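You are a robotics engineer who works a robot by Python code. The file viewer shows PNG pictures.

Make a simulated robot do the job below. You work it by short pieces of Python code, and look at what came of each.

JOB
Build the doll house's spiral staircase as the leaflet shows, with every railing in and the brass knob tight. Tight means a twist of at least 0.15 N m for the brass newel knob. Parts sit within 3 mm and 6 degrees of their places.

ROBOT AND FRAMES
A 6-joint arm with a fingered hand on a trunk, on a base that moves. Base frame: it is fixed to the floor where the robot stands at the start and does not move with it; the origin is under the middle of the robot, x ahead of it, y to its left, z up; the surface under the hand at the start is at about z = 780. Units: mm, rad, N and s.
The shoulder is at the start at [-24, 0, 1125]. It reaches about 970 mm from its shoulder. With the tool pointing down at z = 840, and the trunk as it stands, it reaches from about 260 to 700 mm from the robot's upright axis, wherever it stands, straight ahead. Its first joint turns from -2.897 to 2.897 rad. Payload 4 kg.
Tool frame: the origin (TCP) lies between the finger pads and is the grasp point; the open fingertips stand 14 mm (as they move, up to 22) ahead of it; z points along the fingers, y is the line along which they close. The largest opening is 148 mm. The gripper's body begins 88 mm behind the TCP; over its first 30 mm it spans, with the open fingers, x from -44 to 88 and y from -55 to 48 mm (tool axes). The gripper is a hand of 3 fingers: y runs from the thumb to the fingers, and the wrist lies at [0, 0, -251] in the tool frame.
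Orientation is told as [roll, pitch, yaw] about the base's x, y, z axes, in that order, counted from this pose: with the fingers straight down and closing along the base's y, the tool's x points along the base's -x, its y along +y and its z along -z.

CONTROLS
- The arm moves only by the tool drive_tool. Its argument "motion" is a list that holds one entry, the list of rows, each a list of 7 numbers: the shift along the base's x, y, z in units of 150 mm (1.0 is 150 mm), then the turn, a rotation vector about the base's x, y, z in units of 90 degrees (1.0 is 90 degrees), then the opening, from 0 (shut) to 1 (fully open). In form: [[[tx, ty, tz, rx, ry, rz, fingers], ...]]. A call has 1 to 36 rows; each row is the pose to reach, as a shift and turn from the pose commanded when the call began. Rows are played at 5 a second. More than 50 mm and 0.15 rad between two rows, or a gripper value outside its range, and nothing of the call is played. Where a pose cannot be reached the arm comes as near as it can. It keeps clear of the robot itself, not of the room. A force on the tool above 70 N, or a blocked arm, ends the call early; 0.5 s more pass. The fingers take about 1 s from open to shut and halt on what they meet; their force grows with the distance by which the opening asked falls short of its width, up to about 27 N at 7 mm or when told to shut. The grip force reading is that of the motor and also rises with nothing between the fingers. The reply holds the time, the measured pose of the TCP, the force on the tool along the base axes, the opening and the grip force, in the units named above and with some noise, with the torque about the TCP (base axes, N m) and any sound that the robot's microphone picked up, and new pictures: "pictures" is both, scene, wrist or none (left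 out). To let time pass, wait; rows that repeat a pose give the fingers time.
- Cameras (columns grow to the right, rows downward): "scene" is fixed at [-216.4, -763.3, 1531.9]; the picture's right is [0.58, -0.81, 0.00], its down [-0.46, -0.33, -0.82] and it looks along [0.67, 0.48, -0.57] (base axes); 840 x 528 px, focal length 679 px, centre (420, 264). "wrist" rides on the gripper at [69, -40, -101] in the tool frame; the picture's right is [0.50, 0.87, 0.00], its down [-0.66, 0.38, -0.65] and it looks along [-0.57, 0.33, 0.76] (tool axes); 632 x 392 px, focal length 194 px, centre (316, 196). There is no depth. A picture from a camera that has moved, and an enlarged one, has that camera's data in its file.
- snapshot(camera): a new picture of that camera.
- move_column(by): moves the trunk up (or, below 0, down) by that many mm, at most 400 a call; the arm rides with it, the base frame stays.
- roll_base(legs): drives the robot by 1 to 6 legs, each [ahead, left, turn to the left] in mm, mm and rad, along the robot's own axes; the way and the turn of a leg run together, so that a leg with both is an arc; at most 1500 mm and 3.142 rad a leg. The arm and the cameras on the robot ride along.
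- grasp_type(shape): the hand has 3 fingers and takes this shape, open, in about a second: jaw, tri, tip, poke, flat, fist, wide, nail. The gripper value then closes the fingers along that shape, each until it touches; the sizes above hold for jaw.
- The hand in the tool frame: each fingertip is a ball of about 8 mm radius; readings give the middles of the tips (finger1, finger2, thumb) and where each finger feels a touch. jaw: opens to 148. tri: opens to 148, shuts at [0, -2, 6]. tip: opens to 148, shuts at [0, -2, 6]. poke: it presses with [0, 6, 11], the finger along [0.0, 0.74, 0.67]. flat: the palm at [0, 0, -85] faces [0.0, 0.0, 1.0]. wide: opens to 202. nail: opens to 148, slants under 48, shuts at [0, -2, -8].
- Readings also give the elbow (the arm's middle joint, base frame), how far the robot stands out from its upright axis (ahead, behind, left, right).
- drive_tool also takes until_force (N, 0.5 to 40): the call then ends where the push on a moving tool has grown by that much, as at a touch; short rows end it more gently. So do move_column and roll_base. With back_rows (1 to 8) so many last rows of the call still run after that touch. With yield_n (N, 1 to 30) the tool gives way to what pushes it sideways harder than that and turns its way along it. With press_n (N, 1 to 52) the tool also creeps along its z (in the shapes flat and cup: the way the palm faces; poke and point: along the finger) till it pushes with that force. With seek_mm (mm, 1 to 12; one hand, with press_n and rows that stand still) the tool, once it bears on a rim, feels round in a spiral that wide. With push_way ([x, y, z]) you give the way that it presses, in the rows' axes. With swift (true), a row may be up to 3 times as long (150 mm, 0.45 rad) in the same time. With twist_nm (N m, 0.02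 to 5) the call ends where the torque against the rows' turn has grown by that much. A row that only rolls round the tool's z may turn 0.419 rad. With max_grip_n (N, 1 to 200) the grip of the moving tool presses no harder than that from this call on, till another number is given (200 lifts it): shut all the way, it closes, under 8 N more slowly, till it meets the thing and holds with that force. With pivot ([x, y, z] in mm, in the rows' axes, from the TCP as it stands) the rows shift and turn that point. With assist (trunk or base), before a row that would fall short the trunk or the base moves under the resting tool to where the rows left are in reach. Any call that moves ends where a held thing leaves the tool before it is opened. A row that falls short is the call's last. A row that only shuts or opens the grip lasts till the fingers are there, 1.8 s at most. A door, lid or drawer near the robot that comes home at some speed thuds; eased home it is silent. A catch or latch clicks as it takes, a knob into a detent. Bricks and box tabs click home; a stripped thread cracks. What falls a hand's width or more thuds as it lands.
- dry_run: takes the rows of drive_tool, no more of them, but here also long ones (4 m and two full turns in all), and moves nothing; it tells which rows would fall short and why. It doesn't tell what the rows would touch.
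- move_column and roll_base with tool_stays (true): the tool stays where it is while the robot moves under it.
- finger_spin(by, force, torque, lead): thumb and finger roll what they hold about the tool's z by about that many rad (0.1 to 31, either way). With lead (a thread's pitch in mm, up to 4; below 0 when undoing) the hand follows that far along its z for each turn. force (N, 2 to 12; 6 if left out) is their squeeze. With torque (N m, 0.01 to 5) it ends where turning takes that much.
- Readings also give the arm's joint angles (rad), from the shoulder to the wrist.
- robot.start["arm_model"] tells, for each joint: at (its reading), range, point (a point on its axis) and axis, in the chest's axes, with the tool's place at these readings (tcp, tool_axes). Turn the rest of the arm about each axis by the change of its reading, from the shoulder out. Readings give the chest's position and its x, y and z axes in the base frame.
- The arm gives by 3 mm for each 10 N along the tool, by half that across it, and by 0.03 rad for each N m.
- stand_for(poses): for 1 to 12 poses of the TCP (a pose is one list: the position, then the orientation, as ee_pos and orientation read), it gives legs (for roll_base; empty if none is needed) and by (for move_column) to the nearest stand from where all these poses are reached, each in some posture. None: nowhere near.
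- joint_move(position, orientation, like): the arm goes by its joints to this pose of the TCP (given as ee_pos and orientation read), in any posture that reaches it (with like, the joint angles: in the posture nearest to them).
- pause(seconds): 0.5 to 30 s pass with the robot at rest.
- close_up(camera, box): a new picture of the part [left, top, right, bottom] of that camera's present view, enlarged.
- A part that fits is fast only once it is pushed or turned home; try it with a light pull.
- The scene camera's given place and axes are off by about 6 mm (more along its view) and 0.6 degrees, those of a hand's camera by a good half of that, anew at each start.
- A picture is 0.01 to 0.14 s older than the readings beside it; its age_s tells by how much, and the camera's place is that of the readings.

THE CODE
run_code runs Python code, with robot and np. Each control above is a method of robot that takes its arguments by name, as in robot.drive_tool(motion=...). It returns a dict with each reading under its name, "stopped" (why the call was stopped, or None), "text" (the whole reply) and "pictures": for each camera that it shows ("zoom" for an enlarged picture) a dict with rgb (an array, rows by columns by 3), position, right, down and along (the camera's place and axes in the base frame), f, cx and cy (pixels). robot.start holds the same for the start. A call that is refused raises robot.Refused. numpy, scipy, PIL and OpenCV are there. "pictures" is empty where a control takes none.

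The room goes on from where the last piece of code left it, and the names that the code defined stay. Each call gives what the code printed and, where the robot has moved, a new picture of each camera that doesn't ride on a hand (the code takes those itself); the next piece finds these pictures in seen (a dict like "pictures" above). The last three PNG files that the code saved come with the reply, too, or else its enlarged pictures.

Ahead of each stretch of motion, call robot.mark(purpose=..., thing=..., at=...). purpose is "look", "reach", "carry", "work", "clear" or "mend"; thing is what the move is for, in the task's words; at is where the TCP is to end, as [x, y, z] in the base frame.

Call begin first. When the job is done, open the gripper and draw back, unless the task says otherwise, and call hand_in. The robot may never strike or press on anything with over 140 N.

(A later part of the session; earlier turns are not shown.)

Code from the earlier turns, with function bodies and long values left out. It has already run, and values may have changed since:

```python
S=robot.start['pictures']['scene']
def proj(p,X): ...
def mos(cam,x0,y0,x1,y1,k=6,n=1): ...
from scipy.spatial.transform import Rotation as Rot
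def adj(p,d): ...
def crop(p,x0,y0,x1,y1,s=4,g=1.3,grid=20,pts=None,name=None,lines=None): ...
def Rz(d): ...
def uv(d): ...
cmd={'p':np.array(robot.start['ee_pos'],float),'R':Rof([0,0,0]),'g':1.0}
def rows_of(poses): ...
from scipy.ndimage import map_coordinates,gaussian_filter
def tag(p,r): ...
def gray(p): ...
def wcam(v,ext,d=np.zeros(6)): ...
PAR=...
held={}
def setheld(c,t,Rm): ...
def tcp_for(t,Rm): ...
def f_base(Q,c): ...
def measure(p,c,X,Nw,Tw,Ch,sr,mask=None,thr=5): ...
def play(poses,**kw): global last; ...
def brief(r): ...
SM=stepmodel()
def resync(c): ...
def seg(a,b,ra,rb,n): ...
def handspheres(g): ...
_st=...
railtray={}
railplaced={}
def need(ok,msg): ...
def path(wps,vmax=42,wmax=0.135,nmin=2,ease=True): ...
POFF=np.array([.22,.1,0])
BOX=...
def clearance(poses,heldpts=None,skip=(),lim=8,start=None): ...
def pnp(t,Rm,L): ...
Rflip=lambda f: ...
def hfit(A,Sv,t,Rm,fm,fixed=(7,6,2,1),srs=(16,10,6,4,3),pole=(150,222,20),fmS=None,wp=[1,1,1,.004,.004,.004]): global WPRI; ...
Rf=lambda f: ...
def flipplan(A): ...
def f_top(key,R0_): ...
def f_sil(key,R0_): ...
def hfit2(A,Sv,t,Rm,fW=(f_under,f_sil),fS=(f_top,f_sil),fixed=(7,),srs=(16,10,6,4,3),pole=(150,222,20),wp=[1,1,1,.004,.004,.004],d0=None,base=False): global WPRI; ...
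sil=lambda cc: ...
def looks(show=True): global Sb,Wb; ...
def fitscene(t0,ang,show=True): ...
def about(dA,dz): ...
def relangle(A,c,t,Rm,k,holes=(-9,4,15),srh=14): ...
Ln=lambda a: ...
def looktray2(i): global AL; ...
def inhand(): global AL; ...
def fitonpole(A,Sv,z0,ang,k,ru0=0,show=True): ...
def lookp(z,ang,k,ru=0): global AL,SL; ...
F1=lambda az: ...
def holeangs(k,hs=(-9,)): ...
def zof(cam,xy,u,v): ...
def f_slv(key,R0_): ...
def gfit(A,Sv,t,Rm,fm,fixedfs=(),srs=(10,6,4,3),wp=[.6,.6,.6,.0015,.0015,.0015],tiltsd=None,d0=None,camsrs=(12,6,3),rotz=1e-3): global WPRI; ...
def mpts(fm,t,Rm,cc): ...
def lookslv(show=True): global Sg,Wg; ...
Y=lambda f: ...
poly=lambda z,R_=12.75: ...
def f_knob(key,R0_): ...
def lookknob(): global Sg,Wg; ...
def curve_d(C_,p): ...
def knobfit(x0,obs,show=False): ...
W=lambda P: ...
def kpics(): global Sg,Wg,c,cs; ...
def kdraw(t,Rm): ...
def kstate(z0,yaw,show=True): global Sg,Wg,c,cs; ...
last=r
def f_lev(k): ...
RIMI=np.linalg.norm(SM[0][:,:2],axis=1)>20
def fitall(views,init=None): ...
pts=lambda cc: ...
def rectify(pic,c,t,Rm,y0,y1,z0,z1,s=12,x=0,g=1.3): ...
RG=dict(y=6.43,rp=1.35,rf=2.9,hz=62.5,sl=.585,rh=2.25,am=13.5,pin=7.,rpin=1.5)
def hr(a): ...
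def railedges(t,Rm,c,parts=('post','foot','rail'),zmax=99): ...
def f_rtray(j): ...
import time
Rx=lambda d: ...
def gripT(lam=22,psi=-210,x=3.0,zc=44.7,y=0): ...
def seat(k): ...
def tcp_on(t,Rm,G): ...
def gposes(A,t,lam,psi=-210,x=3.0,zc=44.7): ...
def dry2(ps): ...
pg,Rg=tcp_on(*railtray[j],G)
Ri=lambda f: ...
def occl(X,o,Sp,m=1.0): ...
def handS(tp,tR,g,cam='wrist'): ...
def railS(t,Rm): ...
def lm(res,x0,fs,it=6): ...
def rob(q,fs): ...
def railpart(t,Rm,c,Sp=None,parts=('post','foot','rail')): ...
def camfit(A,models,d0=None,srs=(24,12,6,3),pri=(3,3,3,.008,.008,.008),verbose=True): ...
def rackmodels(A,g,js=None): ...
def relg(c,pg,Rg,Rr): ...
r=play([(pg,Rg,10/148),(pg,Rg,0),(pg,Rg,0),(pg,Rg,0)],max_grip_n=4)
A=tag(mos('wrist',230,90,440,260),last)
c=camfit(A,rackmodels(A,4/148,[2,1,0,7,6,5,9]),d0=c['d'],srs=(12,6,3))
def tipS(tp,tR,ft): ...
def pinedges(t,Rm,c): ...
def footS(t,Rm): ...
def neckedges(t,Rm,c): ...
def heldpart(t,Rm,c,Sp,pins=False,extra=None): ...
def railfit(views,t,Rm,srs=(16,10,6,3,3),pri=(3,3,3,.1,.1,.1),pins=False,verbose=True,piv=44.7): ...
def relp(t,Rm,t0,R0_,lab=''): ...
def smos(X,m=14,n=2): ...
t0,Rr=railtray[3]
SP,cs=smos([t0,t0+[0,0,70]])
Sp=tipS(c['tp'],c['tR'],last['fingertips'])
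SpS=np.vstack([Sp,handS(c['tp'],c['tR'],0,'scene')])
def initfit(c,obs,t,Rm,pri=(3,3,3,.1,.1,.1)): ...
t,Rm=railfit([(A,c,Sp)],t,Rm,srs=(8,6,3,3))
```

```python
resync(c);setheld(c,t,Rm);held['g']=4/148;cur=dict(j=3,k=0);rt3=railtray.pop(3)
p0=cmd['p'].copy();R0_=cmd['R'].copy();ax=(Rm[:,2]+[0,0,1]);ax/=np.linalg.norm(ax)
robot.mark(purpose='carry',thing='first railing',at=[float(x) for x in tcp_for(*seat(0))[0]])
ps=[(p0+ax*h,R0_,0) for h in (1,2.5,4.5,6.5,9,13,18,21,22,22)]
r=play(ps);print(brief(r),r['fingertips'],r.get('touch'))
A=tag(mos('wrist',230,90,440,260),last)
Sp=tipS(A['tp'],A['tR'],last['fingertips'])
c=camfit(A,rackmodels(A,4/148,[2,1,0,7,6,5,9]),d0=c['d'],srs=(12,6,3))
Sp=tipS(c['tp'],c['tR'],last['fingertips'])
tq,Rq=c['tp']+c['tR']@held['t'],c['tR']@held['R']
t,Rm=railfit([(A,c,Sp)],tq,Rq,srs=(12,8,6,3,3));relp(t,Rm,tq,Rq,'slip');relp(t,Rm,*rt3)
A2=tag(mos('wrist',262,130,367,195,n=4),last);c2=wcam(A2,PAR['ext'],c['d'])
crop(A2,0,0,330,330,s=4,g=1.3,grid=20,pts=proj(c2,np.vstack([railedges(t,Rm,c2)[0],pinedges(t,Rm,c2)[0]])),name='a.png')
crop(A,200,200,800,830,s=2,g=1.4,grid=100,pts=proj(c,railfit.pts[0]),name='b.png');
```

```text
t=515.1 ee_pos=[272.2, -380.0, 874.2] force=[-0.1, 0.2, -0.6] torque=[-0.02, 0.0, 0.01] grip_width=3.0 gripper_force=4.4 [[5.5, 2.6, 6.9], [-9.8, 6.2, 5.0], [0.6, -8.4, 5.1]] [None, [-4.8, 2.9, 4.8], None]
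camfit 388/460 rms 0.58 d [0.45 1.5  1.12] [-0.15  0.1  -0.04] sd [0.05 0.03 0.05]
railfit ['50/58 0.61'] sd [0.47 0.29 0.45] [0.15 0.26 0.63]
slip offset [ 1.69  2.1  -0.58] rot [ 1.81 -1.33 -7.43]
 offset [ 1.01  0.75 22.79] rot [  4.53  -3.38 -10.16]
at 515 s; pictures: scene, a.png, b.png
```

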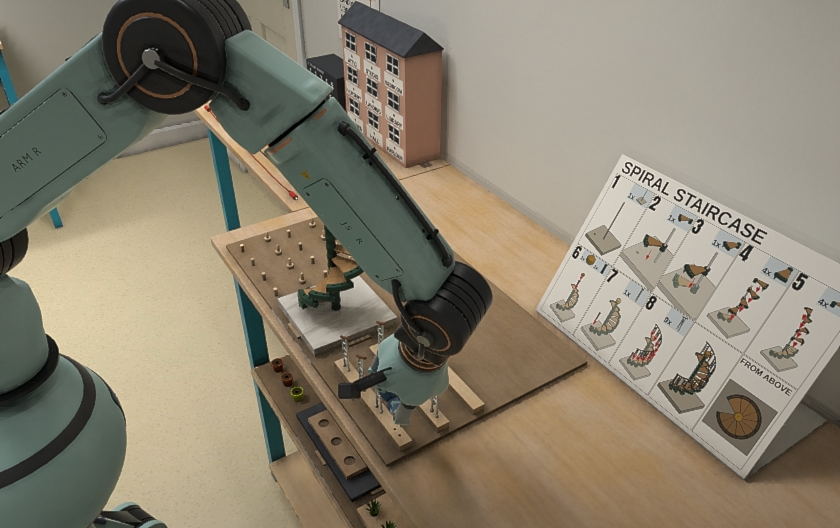

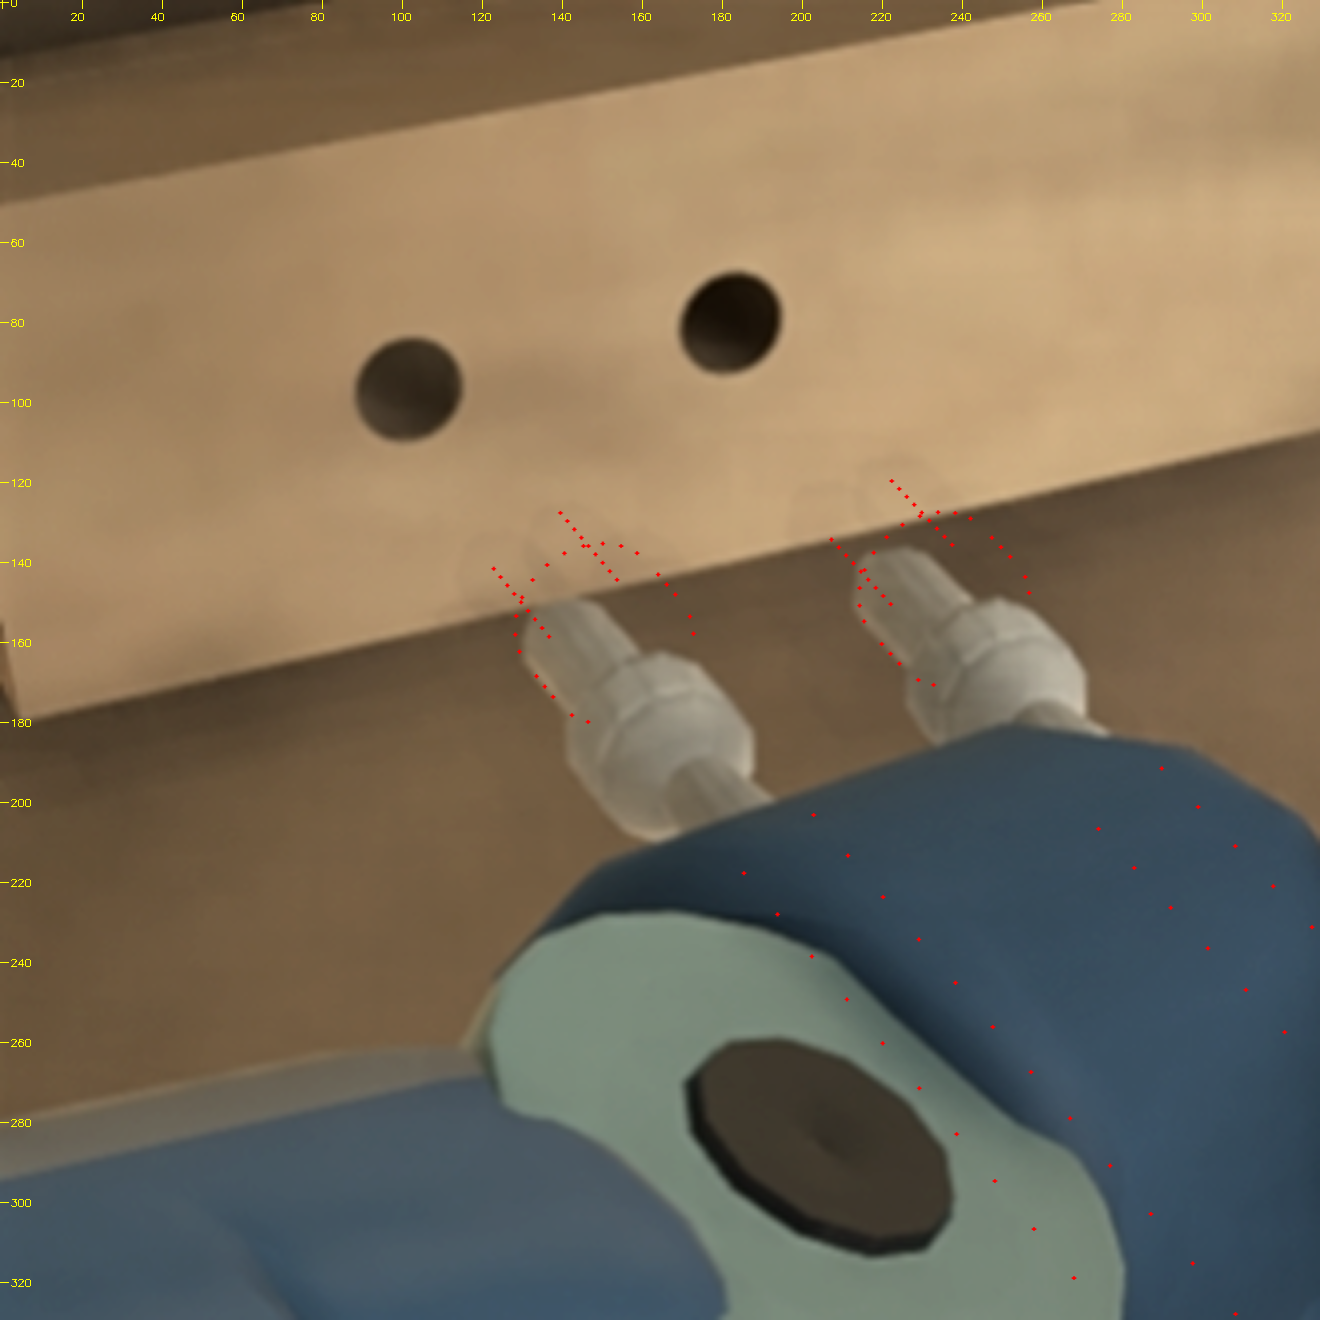

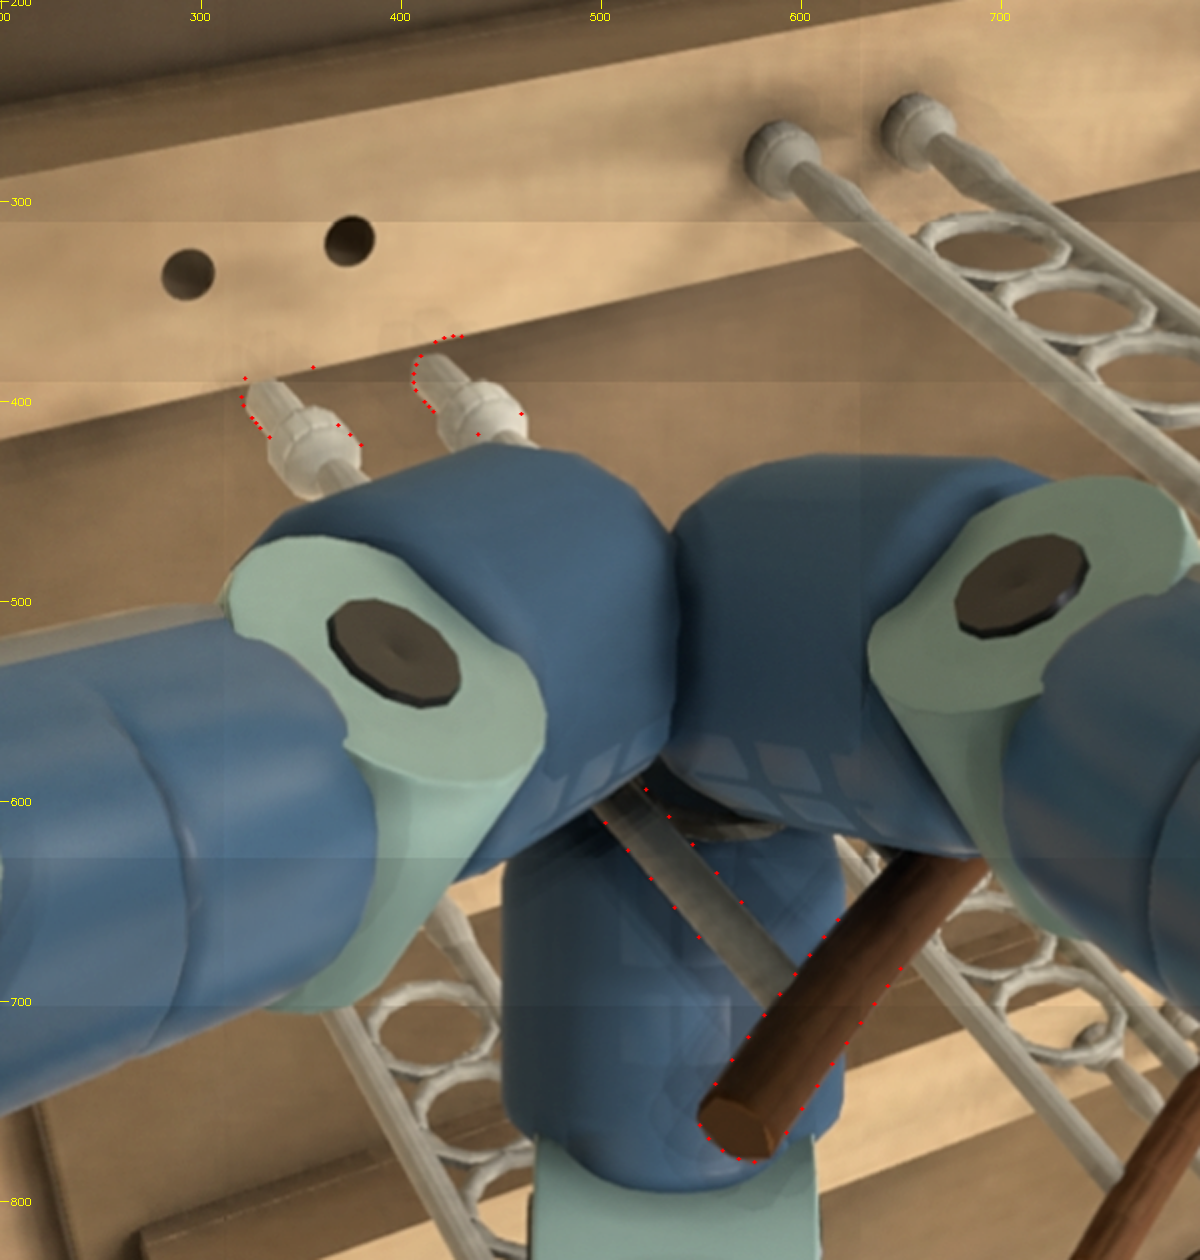

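```python
RG.update(pin=7.5,rpin=1.6,pc=5.8,rt=.9)
def pinedges(t,Rm,c):
    X=[];N=[];T=[];ax=Rm[:,2];o=np.array(c['position'])
    for s in(-1,1):
        b=t+Rm[:,1]*s*RG['y'];e=np.cross(b-o,ax);e/=np.linalg.norm(e);n_=np.cross(ax,e);n_*=np.sign(n_@(o-b))
        for z in np.linspace(-.6,-RG['pc'],8):
            for q in(-1,1): X.append(b+ax*z+q*RG['rpin']*e);N.append(q*e);T.append(ax)
        for a_ in np.radians([-70,-50,50,70]):
            u_=np.cos(a_)*n_+np.sin(a_)*e;X.append(b+RG['rpin']*u_-RG['pc']*ax);N.append(u_);T.append(np.cross(ax,u_))
        for a_ in np.radians([-30,0,30]):
            u_=np.cos(a_)*n_+np.sin(a_)*e;X.append(b+RG['rt']*u_-RG['pin']*ax);N.append(u_);T.append(np.cross(ax,u_))
    return np.array(X),np.array(N),np.array(T)
def pinS(t,Rm): return np.array([np.r_[t+Rm@[0,s*6.45,z],1.6] for s in(-1,1) for z in(-2,-3.5,-5)])
def heldpart(t,Rm,c,Sp,pins=False,extra=None,lab=False):
    o=np.array(c['position']);X,N,T,L=railedges(t,Rm,c)
    own=np.array([np.r_[t+Rm@hr(a),2.1] for a in np.linspace(-13,13,20)]);k=~(occl(X,o,own,.3)&(L!='rail'));X,N,T,L=X[k],N[k],T[k],L[k]
    Y,M,U=neckedges(t,Rm,c);X,N,T,L=np.vstack([X,Y]),np.vstack([N,M]),np.vstack([T,U]),np.r_[L,['neck']*len(Y)]
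    if pins:
        Y,M,U=pinedges(t,Rm,c);k=~occl(Y,o,footS(t,Rm),.15);X,N,T,L=np.vstack([X,Y[k]]),np.vstack([N,M[k]]),np.vstack([T,U[k]]),np.r_[L,['pin']*k.sum()]
    k=~occl(X,o,Sp,.3)
    if extra is not None: k&=~extra(X,o)
    return (X[k],N[k],T[k],L[k]) if lab else (X[k],N[k],T[k],np.full(k.sum(),-1))
def shiftsearch(A,c,X,T,rad=30,cap=25):
    Gm=gray(A);U=proj(c,X);Tt=proj(c,X+.01*T)-U;N=np.c_[Tt[:,1],-Tt[:,0]];N/=np.linalg.norm(N,axis=1)[:,None]
    if 'gx' not in A: A['gy'],A['gx']=np.gradient(Gm,axis=(0,1))
    s=np.arange(-rad,rad+1);H,W=Gm.shape[:2];sc=np.zeros((len(s),len(s)))
    for u,n in zip(np.round(U).astype(int),N):
        ys=np.clip(u[1]+s,0,H-1)[:,None];xs=np.clip(u[0]+s,0,W-1)[None]
        gx=A['gx'][ys,xs];gy=A['gy'][ys,xs]
        sc+=np.clip(np.linalg.norm(gx*n[0]+gy*n[1],axis=2)-np.linalg.norm(gx*n[1]-gy*n[0],axis=2),0,cap*.4)
    i=np.unravel_index(gaussian_filter(sc,.8).argmax(),sc.shape);return np.array([s[i[1]],s[i[0]]],float)
def coarse(A,c,Sp,t,Rm,pins,rad=30):
    X,N,T,L=heldpart(t,Rm,c,Sp,pins,lab=True);obs=[]
    k=np.isin(L,['foot','pin','neck']);d1=shiftsearch(A,c,X[k],T[k],rad)
    for P in([0,6.45,0],[0,-6.45,0]): obs.append((c,P,proj(c,t+Rm@P)+d1))
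    k=np.isin(L,['rail','post'])&((X-t)@Rm[:,2]>48);d2=shiftsearch(A,c,X[k],T[k],rad+15)
    P=hr(10);obs.append((c,P,proj(c,t+Rm@P)+d2));print('coarse',d1,d2)
    return initfit(c,obs,t,Rm,pri=(1,1,1,.1,.1,.05))
t,Rm=coarse(A,c,Sp,tq,Rq,True)
t,Rm=railfit([(A,c,Sp)],t,Rm,srs=(6,4,3,3),pins=True,pri=(1,1,1,.1,.1,.1));relp(t,Rm,tq,Rq,'slip');relp(t,Rm,*rt3)
crop(A2,60,60,330,270,s=5,g=1.3,grid=20,pts=proj(c2,heldpart(t,Rm,c2,Sp,True)[0]),name='a.png')
crop(A,200,200,800,830,s=1.6,g=1.4,grid=100,pts=proj(c,railfit.pts[0]),name='b.png');
print('tips in railing frame',((np.array(last['fingertips'])@c['tR'].T+c['tp']-t)@Rm).round(1))
SP,cs=smos([t-[0,0,10],t+[0,0,70]]);crop(SP,0,0,SP['rgb'].shape[1],SP['rgb'].shape[0],s=2.5,g=1.4,grid=100,pts=proj(cs,pinedges(t,Rm,cs)[0]),name='c.png');
```

```text
coarse [-4. 14.] [  0. -10.]
railfit ['76/96 0.67'] sd [0.33 0.22 0.35] [0.1  0.17 0.37]
slip offset [-1.85  0.81  0.03] rot [ 0.41  2.71 -2.78]
 offset [-2.61 -0.4  23.2 ] rot [ 3.14  0.58 -5.44]
tips in railing frame [[ 7.8 -2.8 44.9]
 [-7.6  0.7 44.3]
 [ 8.1  8.7 40.7]]
at 515 s; pictures: a.png, b.png, c.png
```

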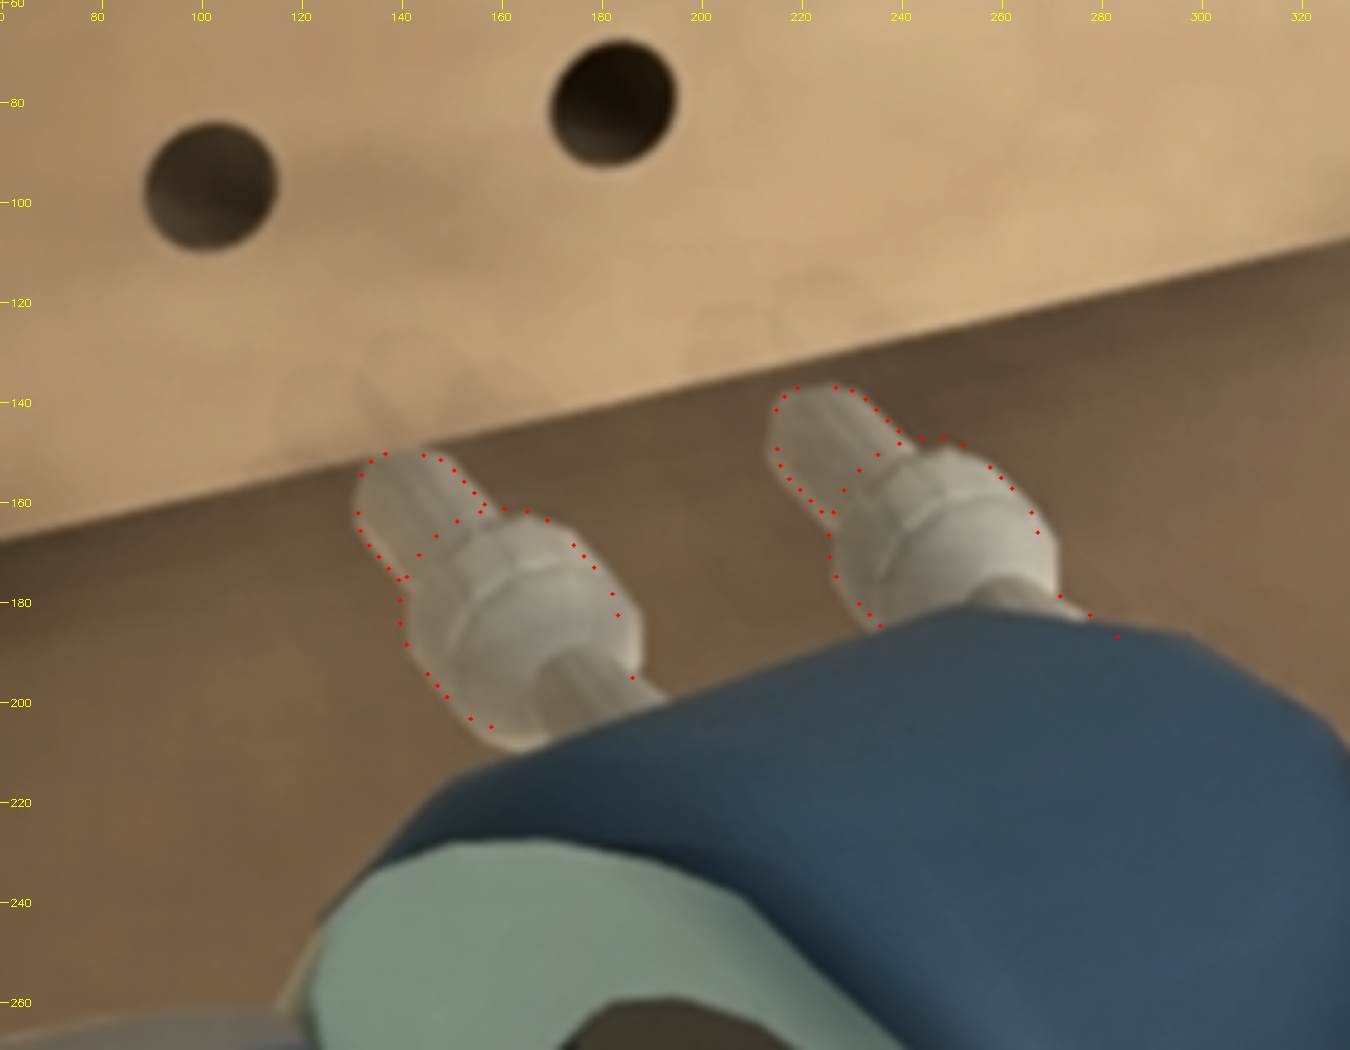

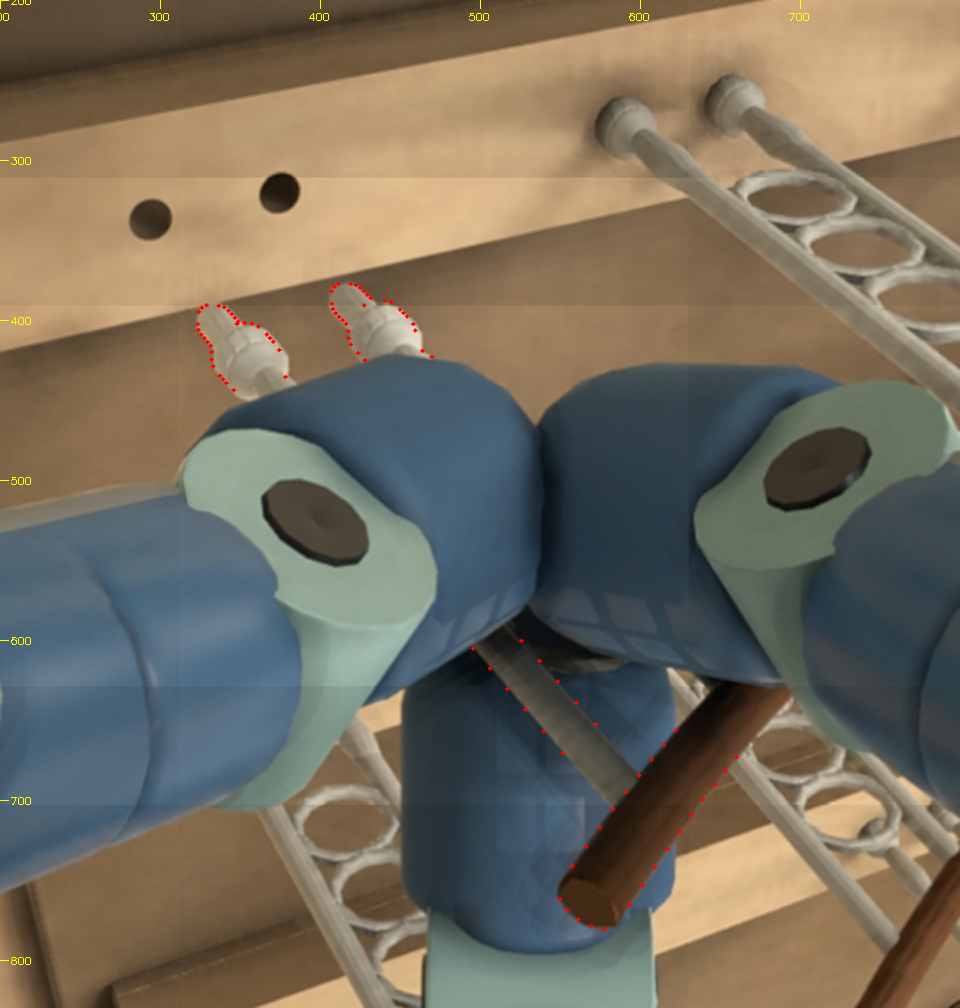

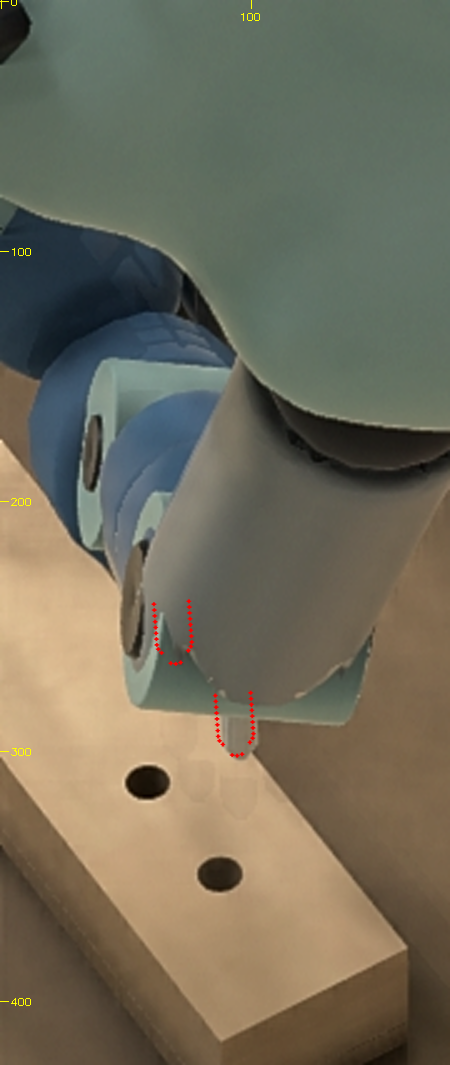

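```python
RG.update(pin=8.,pc=6.3)
t,Rm=railfit([(A,c,Sp)],t,Rm,srs=(4,3,3),pins=True,pri=(1,1,1,.1,.1,.1));relp(t,Rm,*rt3)
resync(c);setheld(c,t,Rm)
_rl=np.vstack([[[0,s*6.45,z] for s in(-1,1) for z in np.arange(0,58+4*s,3)],[hr(a) for a in np.linspace(-13.4,13.4,11)]])
RH=railS(np.zeros(3),np.eye(3));RH=np.vstack([RH,[[0,s*6.45,z,1.6] for s in(-1,1) for z in(-2,-4,-6.4)]])
RHP=np.vstack([RH[:,:3]+RH[:,3:]*np.array(d) for d in([1,0,0],[-1,0,0],[0,1,0],[0,-1,0],[0,0,1],[0,0,-1])])
def railwp(t,A,g=0): p,R_=tcp_for(t,Rz(A));return p,R_,g
ts,Rs=seat(0);A0=PAR['st0'][0]-2.5
hov=ts+Rs@[2.5,-4,14]
wps=[(cmd['p']+[0,0,35],cmd['R'],0),railwp(np.r_[268,-345,905],152),railwp(np.r_[300,-200,915],132),railwp(np.r_[350,-85,895],116),railwp(hov+Rs@[10,5,26],A0),railwp(hov,A0)]
ps=path(wps,vmax=38);cl=clearance(ps,RHP,lim=10);print(len(ps),cl)
print(robot.dry_run(motion=[rows_of(ps)])['text'].split('fingertips')[0]);print(np.round([q[0] for q in ps],0));print(BOX)
```

```text
railfit ['75/97 0.61'] sd [0.31 0.22 0.34] [0.1  0.17 0.36]
 offset [-2.73 -0.48 23.28] rot [ 3.02  0.78 -5.19]
15 {('step8', 'finger'): (4.4, 14), ('step2', 'held'): (8.5, 14), ('step7', 'finger'): (3.8, 14), ('pole', 'finger'): (8.5, 14), ('step6', 'finger'): (6.2, 14), ('step1', 'held'): (6.5, 14)}
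every row is in reach

[[ 273. -378.  894.]
 [ 271. -374.  926.]
 [ 263. -348.  953.]
 [ 265. -319.  958.]
 [ 272. -282.  961.]
 [ 282. -243.  963.]
 [ 293. -206.  963.]
 [ 303. -169.  962.]
 [ 316. -130.  957.]
 [ 332.  -98.  949.]
 [ 353.  -79.  940.]
 [ 389.  -68.  923.]
 [ 402.  -68.  906.]
 [ 405.  -73.  893.]
 [ 406.  -75.  889.]]
{'base': ([-75.5, -75.5, 780], [75.5, 75.5, 808.4]), 'mat': ([-95, -400, 700], [400, 400, 788.8]), 'table': ([-110, -900, 740], [600, 420, 782]), 'rack1': ([-61.7, -310, 780], [-42, -111.7, 803.5]), 'rack2': ([0, -310, 780], [20.2, -111.7, 803.5]), 'rack3': ([62, -310, 780], [82, -111.7, 803.5])}
at 515 s; pictures: scene
```

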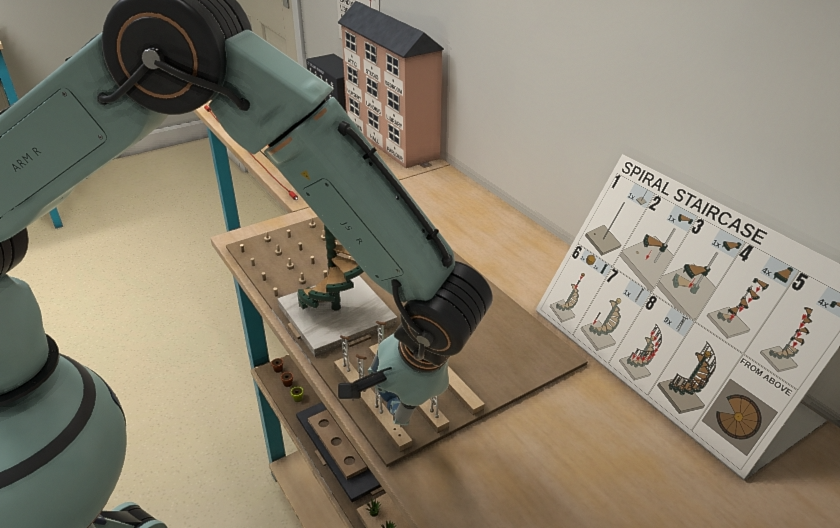

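```python
hov=ts+Rs@[5,-3,14]
wps=[(cmd['p']+[0,0,35],cmd['R'],0),railwp(np.r_[282,-345,905],153),railwp(np.r_[322,-210,915],135),railwp(np.r_[358,-88,897],116),railwp(hov+Rs@[9,6,26],A0),railwp(hov,A0)]
ps=path(wps,vmax=34);cl=clearance(ps,RHP,lim=12);print(len(ps),cl);need(all(v[0]>4 for v in cl.values()),'clearance')
d=robot.dry_run(motion=[rows_of(ps)])['text'];need('every row' in d,d)
r=play(ps+[ps[-1]]*2);print(brief(r),r['fingertips'],r.get('touch'),r['joint angles'])
A=tag(mos('wrist',200,60,440,260),last);c=wcam(A,PAR['ext'])
X=np.vstack([f_lev(i)(PAR,c)[0] for i in range(5)])
crop(A,0,0,1440,1200,s=1,g=1.5,grid=100,pts=proj(c,X),name='a.png')
SP,cs=smos([ts-[0,0,20],ts+[0,0,90]],m=25);crop(SP,0,0,SP['rgb'].shape[1],SP['rgb'].shape[0],s=2,g=1.4,grid=100,name='b.png');print(len(SM[0]),len(RIMI) if hasattr(RIMI,'__len__') else RIMI,np.sum(RIMI))
```

```text
16 {('step2', 'held'): (7.6, 15), ('step8', 'finger'): (6.6, 15), ('step7', 'finger'): (6.1, 15), ('step1', 'held'): (6.1, 15), ('step6', 'finger'): (8.7, 15), ('pole', 'finger'): (10.9, 15)}
t=518.8 ee_pos=[404.5, -73.9, 888.4] force=[0.2, 0.0, -0.3] mean force=[0.02, -0.16, -0.16] torque=[-0.01, -0.03, -0.02] grip_width=3.0 gripper_force=3.8 [[5.5, 2.6, 6.9], [-9.4, 4.6, 5.5], [0.6, -8.4, 5.1]] [None, [-5.5, 3.2, 5.2], None] [0.38, 0.394, 0.0, 2.367, 1.822, 0.428, -2.042]
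168 168 97
at 519 s; pictures: scene, a.png, b.png
```

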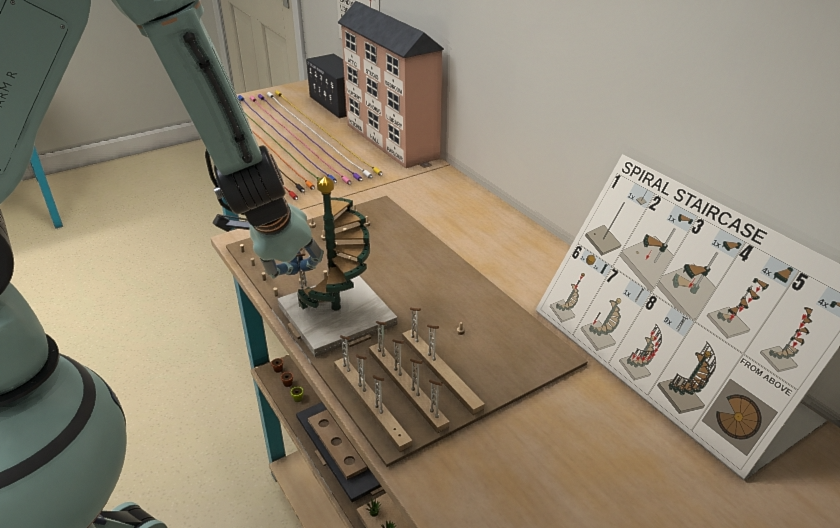

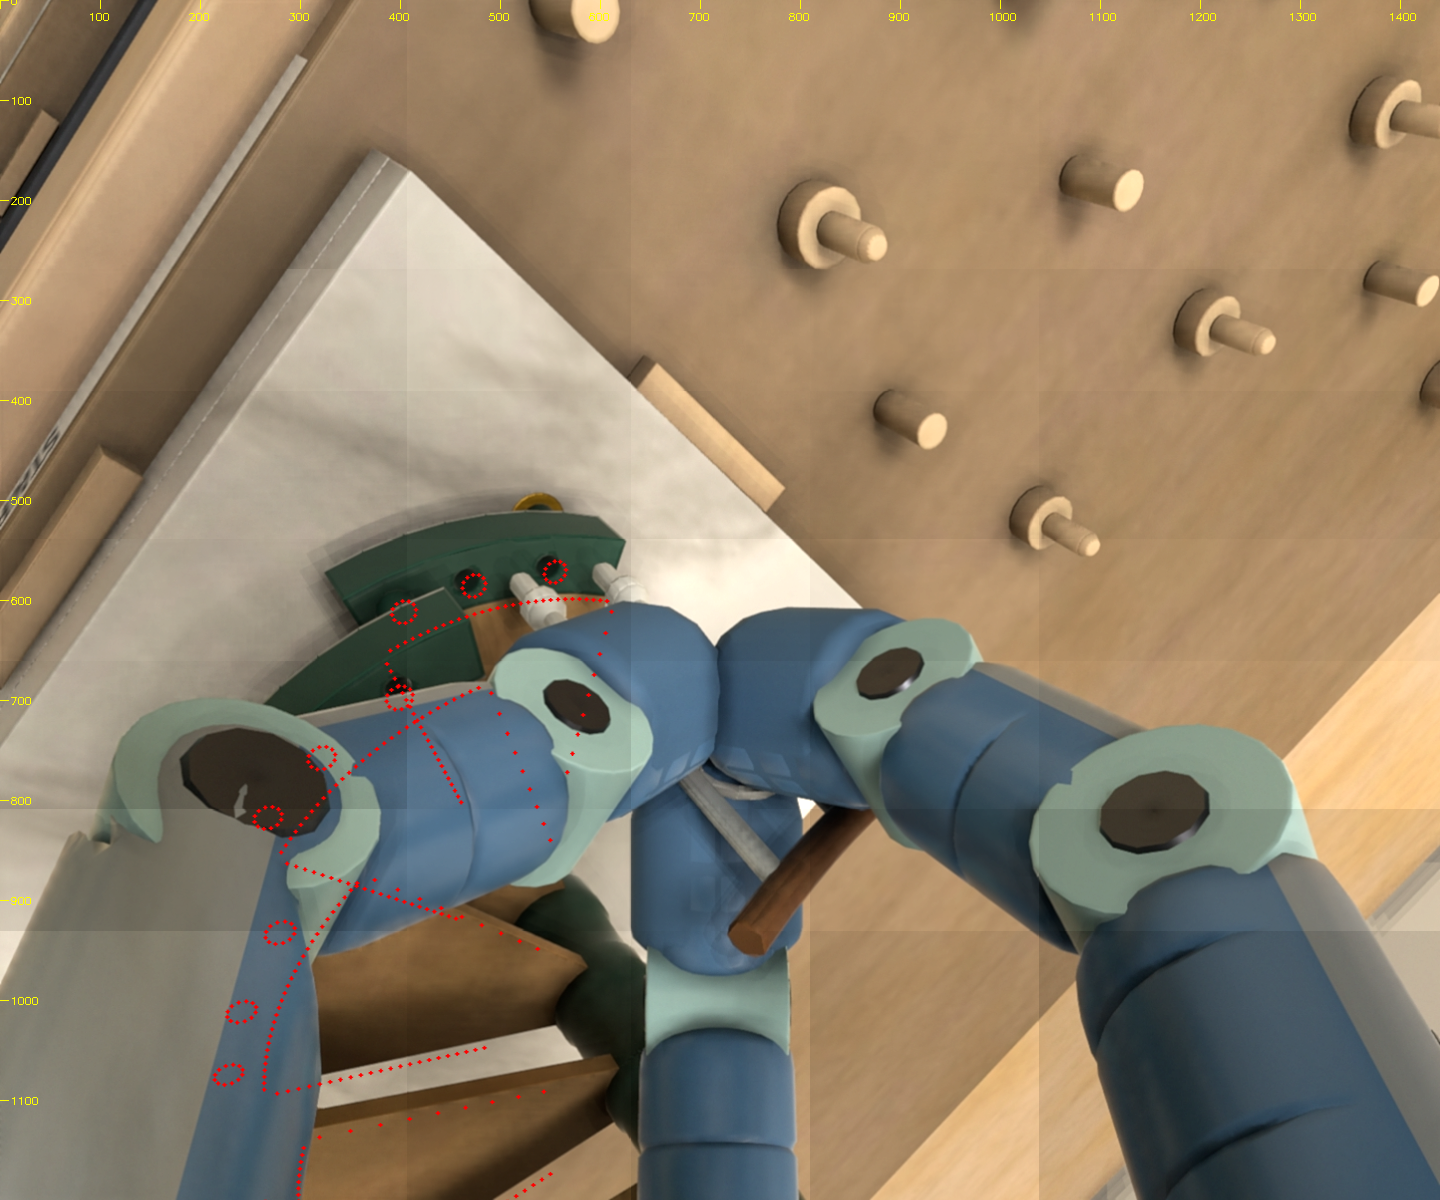

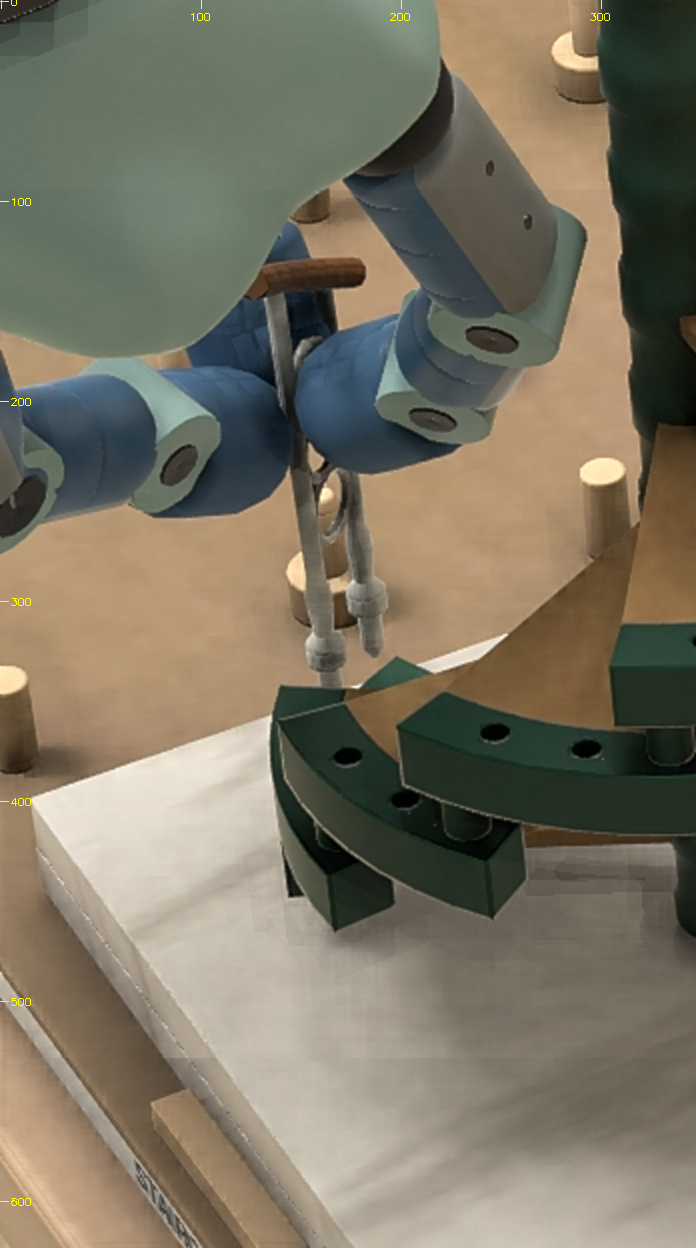

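```python
P=SM[0];print(np.c_[np.hypot(P[:,0],P[:,1]).round(2),np.degrees(np.arctan2(P[:,1],P[:,0])).round(1),P[:,2].round(1),SM[2],RIMI][::3].tolist())
P=_st;print(len(P),np.unique(P[:,2].round(1)),np.hypot(P[:,0],P[:,1]).max(),np.degrees(np.arctan2(P[:,1],P[:,0]))[np.hypot(P[:,0],P[:,1])>50].min(),np.degrees(np.arctan2(P[:,1],P[:,0]))[np.hypot(P[:,0],P[:,1])>50].max())
```

```text
[[52.3, -19.5, 0.0, 0.0, 1.0], [52.3, -15.5, 0.0, 0.0, 1.0], [52.3, -11.4, 0.0, 0.0, 1.0], [52.3, -7.4, 0.0, 0.0, 1.0], [52.3, -3.4, 0.0, 0.0, 1.0], [52.3, 0.7, 0.0, 0.0, 1.0], [52.3, 4.7, 0.0, 0.0, 1.0], [52.3, 8.7, 0.0, 0.0, 1.0], [52.3, 12.8, 0.0, 0.0, 1.0], [52.3, 16.8, 0.0, 0.0, 1.0], [9.77, -39.7, 0.0, 0.0, 0.0], [20.67, -27.4, 0.0, 0.0, 1.0], [31.86, -23.6, 0.0, 0.0, 1.0], [43.12, -21.9, 0.0, 0.0, 1.0], [9.77, 39.7, 0.0, 0.0, 0.0], [13.83, 32.8, 0.0, 0.0, 0.0], [17.99, 29.0, 0.0, 0.0, 0.0], [22.21, 26.7, 0.0, 0.0, 1.0], [26.45, 25.1, 0.0, 0.0, 1.0], [30.7, 23.9, 0.0, 0.0, 1.0], [34.97, 23.0, 0.0, 0.0, 1.0], [39.24, 22.4, 0.0, 0.0, 1.0], [43.51, 21.8, 0.0, 0.0, 1.0], [47.79, 21.4, 0.0, 0.0, 1.0], [8.38, -36.0, 0.0, 0.0, 0.0], [8.38, -21.6, 0.0, 0.0, 0.0], [8.38, -7.2, 0.0, 0.0, 0.0], [8.38, 7.2, 0.0, 0.0, 0.0], [8.38, 21.6, 0.0, 0.0, 0.0], [8.38, 36.0, 0.0, 0.0, 0.0], [57.52, -7.4, 0.0, 1.0, 1.0], [55.21, -8.3, 0.0, 1.0, 1.0], [56.25, -10.7, 0.0, 1.0, 1.0], [58.52, -9.6, 0.0, 1.0, 1.0], [57.87, 5.5, 0.0, 1.0, 1.0], [55.4, 5.0, 0.0, 1.0, 1.0], [55.89, 2.5, 0.0, 1.0, 1.0], [58.34, 3.0, 0.0, 1.0, 1.0], [58.13, 16.2, 0.0, 1.0, 1.0], [55.62, 16.3, 0.0, 1.0, 1.0], [55.62, 13.7, 0.0, 1.0, 1.0], [58.13, 13.8, 0.0, 1.0, 1.0], [3.08, 30.0, 0.0, 1.0, 0.0], [3.08, 75.0, 0.0, 1.0, 0.0], [3.08, 120.0, 0.0, 1.0, 0.0], [3.08, 165.0, 0.0, 1.0, 0.0], [3.08, -150.0, 0.0, 1.0, 0.0], [3.08, -105.0, 0.0, 1.0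, 0.0], [3.08, -60.0, 0.0, 1.0, 0.0], [3.08, -15.0, 0.0, 1.0, 0.0], [8.38, 72.9, 0.0, -1.0, 0.0], [8.38, 99.7, 0.0, -1.0, 0.0], [8.38, 126.6, 0.0, -1.0, 0.0], [8.38, 153.4, 0.0, -1.0, 0.0], [8.38, -179.7, 0.0, -1.0, 0.0], [8.38, -152.9, 0.0, -1.0, 0.0]]
125 [-25.  -19.  -18.  -14.   -9.7  -9.    0. ] 61.400000000000006 -21.0 21.0
at 519 s; pictures: none, as the robot has not moved
```

```python
SG=dict(Ri=52.3,Ro=61.3,am=20.3,h=9.7,tt=3.3,rh=1.75)
def steplocal():
    X=[];N=[];T=[];C=[];L=[];Z=np.array([0,0,1.])
    def add(x,n,t,ch,l): X.append(x);N.append(n);T.append(t);C.append(ch);L.append(l)
    for a in np.linspace(-19,19,26):
        e=uv(a);t=uv(a+90);add(SG['Ri']*e,-e,t,0,'in');add(SG['Ro']*e-SG['h']*Z,e,t,-1,'ob');add(SG['Ro']*e,e,t,-1,'ot')
    for s in(-1,1):
        a=s*SG['am'];e=uv(a);t=uv(a+90)
        for z in np.linspace(1.2,SG['h']-1.2,6): add(SG['Ro']*e-z*Z,s*t,Z,-1,'v')
        for r_ in np.linspace(SG['Ri']+1,SG['Ro']-1,6): add(r_*e,s*t,e,-1,'e')
        d=np.array([1,s*.303,0]);d/=np.linalg.norm(d)
        for x in np.linspace(14,46,12): add(np.array([x,s*(3.96+.303*x),0]),np.array([-.303,s,0]),d,-1,'tr')
    for a in(-9,4,15):
        for w in range(0,360,20): add(56.79*uv(a)+SG['rh']*uv(w),uv(w),uv(w+90),1,'hole')
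    return np.array(X),np.array(N),np.array(T),np.array(C),np.array(L)
def steppose2(k,Q=None):
    Q=Q or PAR;x=Q[f'st{k}'];B=Q['base'];return np.r_[B[:2]+POFF[:2]+np.array(Q['ptilt'])*(x[1]-B[2])/237,x[1]],Rz(x[0])
def instair(P,m=0.):
    out=np.zeros(P.shape[:-1],bool);c0=steppose2(5)[0];R_=np.hypot(P[...,0]-c0[0],P[...,1]-c0[1])
    out|=(R_<8.2+m)&(P[...,2]<1033)&(P[...,2]>808)|(np.hypot(R_,P[...,2]-1046)<12.7+m)
    for k in range(10):
        t,Rm=steppose2(k);sel=(P[...,2]<t[2]+m)&(P[...,2]>t[2]-18)&(R_<63)
        q=(P[sel]-t)@Rm;r_=np.hypot(q[:,0],q[:,1]);a=np.degrees(np.arctan2(q[:,1],q[:,0]))
        i=(r_>SG['Ri']-m)&(r_<SG['Ro']+m)&(np.abs(a)<SG['am']+m)&(q[:,2]>-SG['h']-m)
        i|=(r_<=SG['Ri'])&(q[:,0]>0)&(np.abs(q[:,1])<3.96+.303*q[:,0]+m)&(q[:,2]>-SG['tt']-m)
        i|=np.linalg.norm(q[:,:2]-56.79*uv(-15)[:2],axis=1)<3.2+m
        out[sel]|=i
    return out
_ss=np.r_[np.arange(1.5,30,.7),np.arange(30,200,1.4)]
def stairhid(X,o,m=-.25):
    D=o-X;D/=np.linalg.norm(D,axis=1)[:,None];return instair(X[:,None]+_ss[None,:,None]*D[:,None],m).any(1)
def stairpart(c,Sp,ks=range(10),base=True,lab=False):
    X0,N0,T0,C0,L0=steplocal();o=np.array(c['position']);M=[]
    for k in ks:
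        t,Rm=steppose2(k);M.append((X0@Rm.T+t,N0@Rm.T,T0@Rm.T,C0,np.array([f'{k}{l}' for l in L0])))
    if base: M.append(f_base(PAR,c)+(np.array(['base']*96),))
    X,N,T,C,L=[np.concatenate([m[i] for m in M]) for i in range(5)]
    k=~occl(X,o,Sp,.8)&((X-o)@c['along']>20);X,N,T,C,L=X[k],N[k],T[k],C[k],L[k]
    k=~stairhid(X,o);return (X[k],N[k],T[k],C[k])+((L[k],) if lab else ())
def allS(c,t=None,Rm=None,scene=False,ft=None):
    Sp=[tipS(c['tp'],c['tR'],ft or last['fingertips'])]
    if scene: Sp.append(handS(c['tp'],c['tR'],0,'scene')[36:])
    if t is not None: Sp+=[railS(t,Rm),pinS(t,Rm)]
    return np.vstack(Sp)
def placedS(): return np.vstack([railS(*v) for v in railplaced.values()]) if railplaced else np.zeros((0,4))
def inhand(c): return c['tp']+c['tR']@held['t'],c['tR']@held['R']
t0_=time.time()
c=camfit(A,[lambda c:stairpart(c,allS(c,*inhand(c)))],srs=(16,8,4,3),pri=(1.5,1.5,1.5,.003,.003,.003));print(time.time()-t0_)
crop(A,200,420,760,1200,s=1.8,g=1.8,grid=100,pts=proj(c,c['X']),name='a.png')
X=stairpart(cs,allS(c,*inhand(c),scene=True))[0];tq,Rq=inhand(c)
Y=heldpart(tq,Rq,cs,allS(c,scene=True),True,stairhid)[0]
crop(SP,100,100,340,480,s=3.6,g=1.6,grid=100,pts=proj(cs,np.vstack([X,Y])),name='b.png');print(len(handspheres(0)[0]),handspheres(0)[1][30:48])
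```

```text
camfit 130/160 rms 0.64 d [ 0.95 -0.31  1.01] [-0.1   0.23 -0.09] sd [0.12 0.1  0.07]
0.5871036052703857
133 ['finger', 'finger', 'finger', 'finger', 'finger', 'finger', 'finger', 'finger', 'finger', 'palm', 'palm', 'palm', 'palm', 'palm', 'palm', 'palm', 'palm', 'palm']
at 519 s; pictures: a.png, b.png
```

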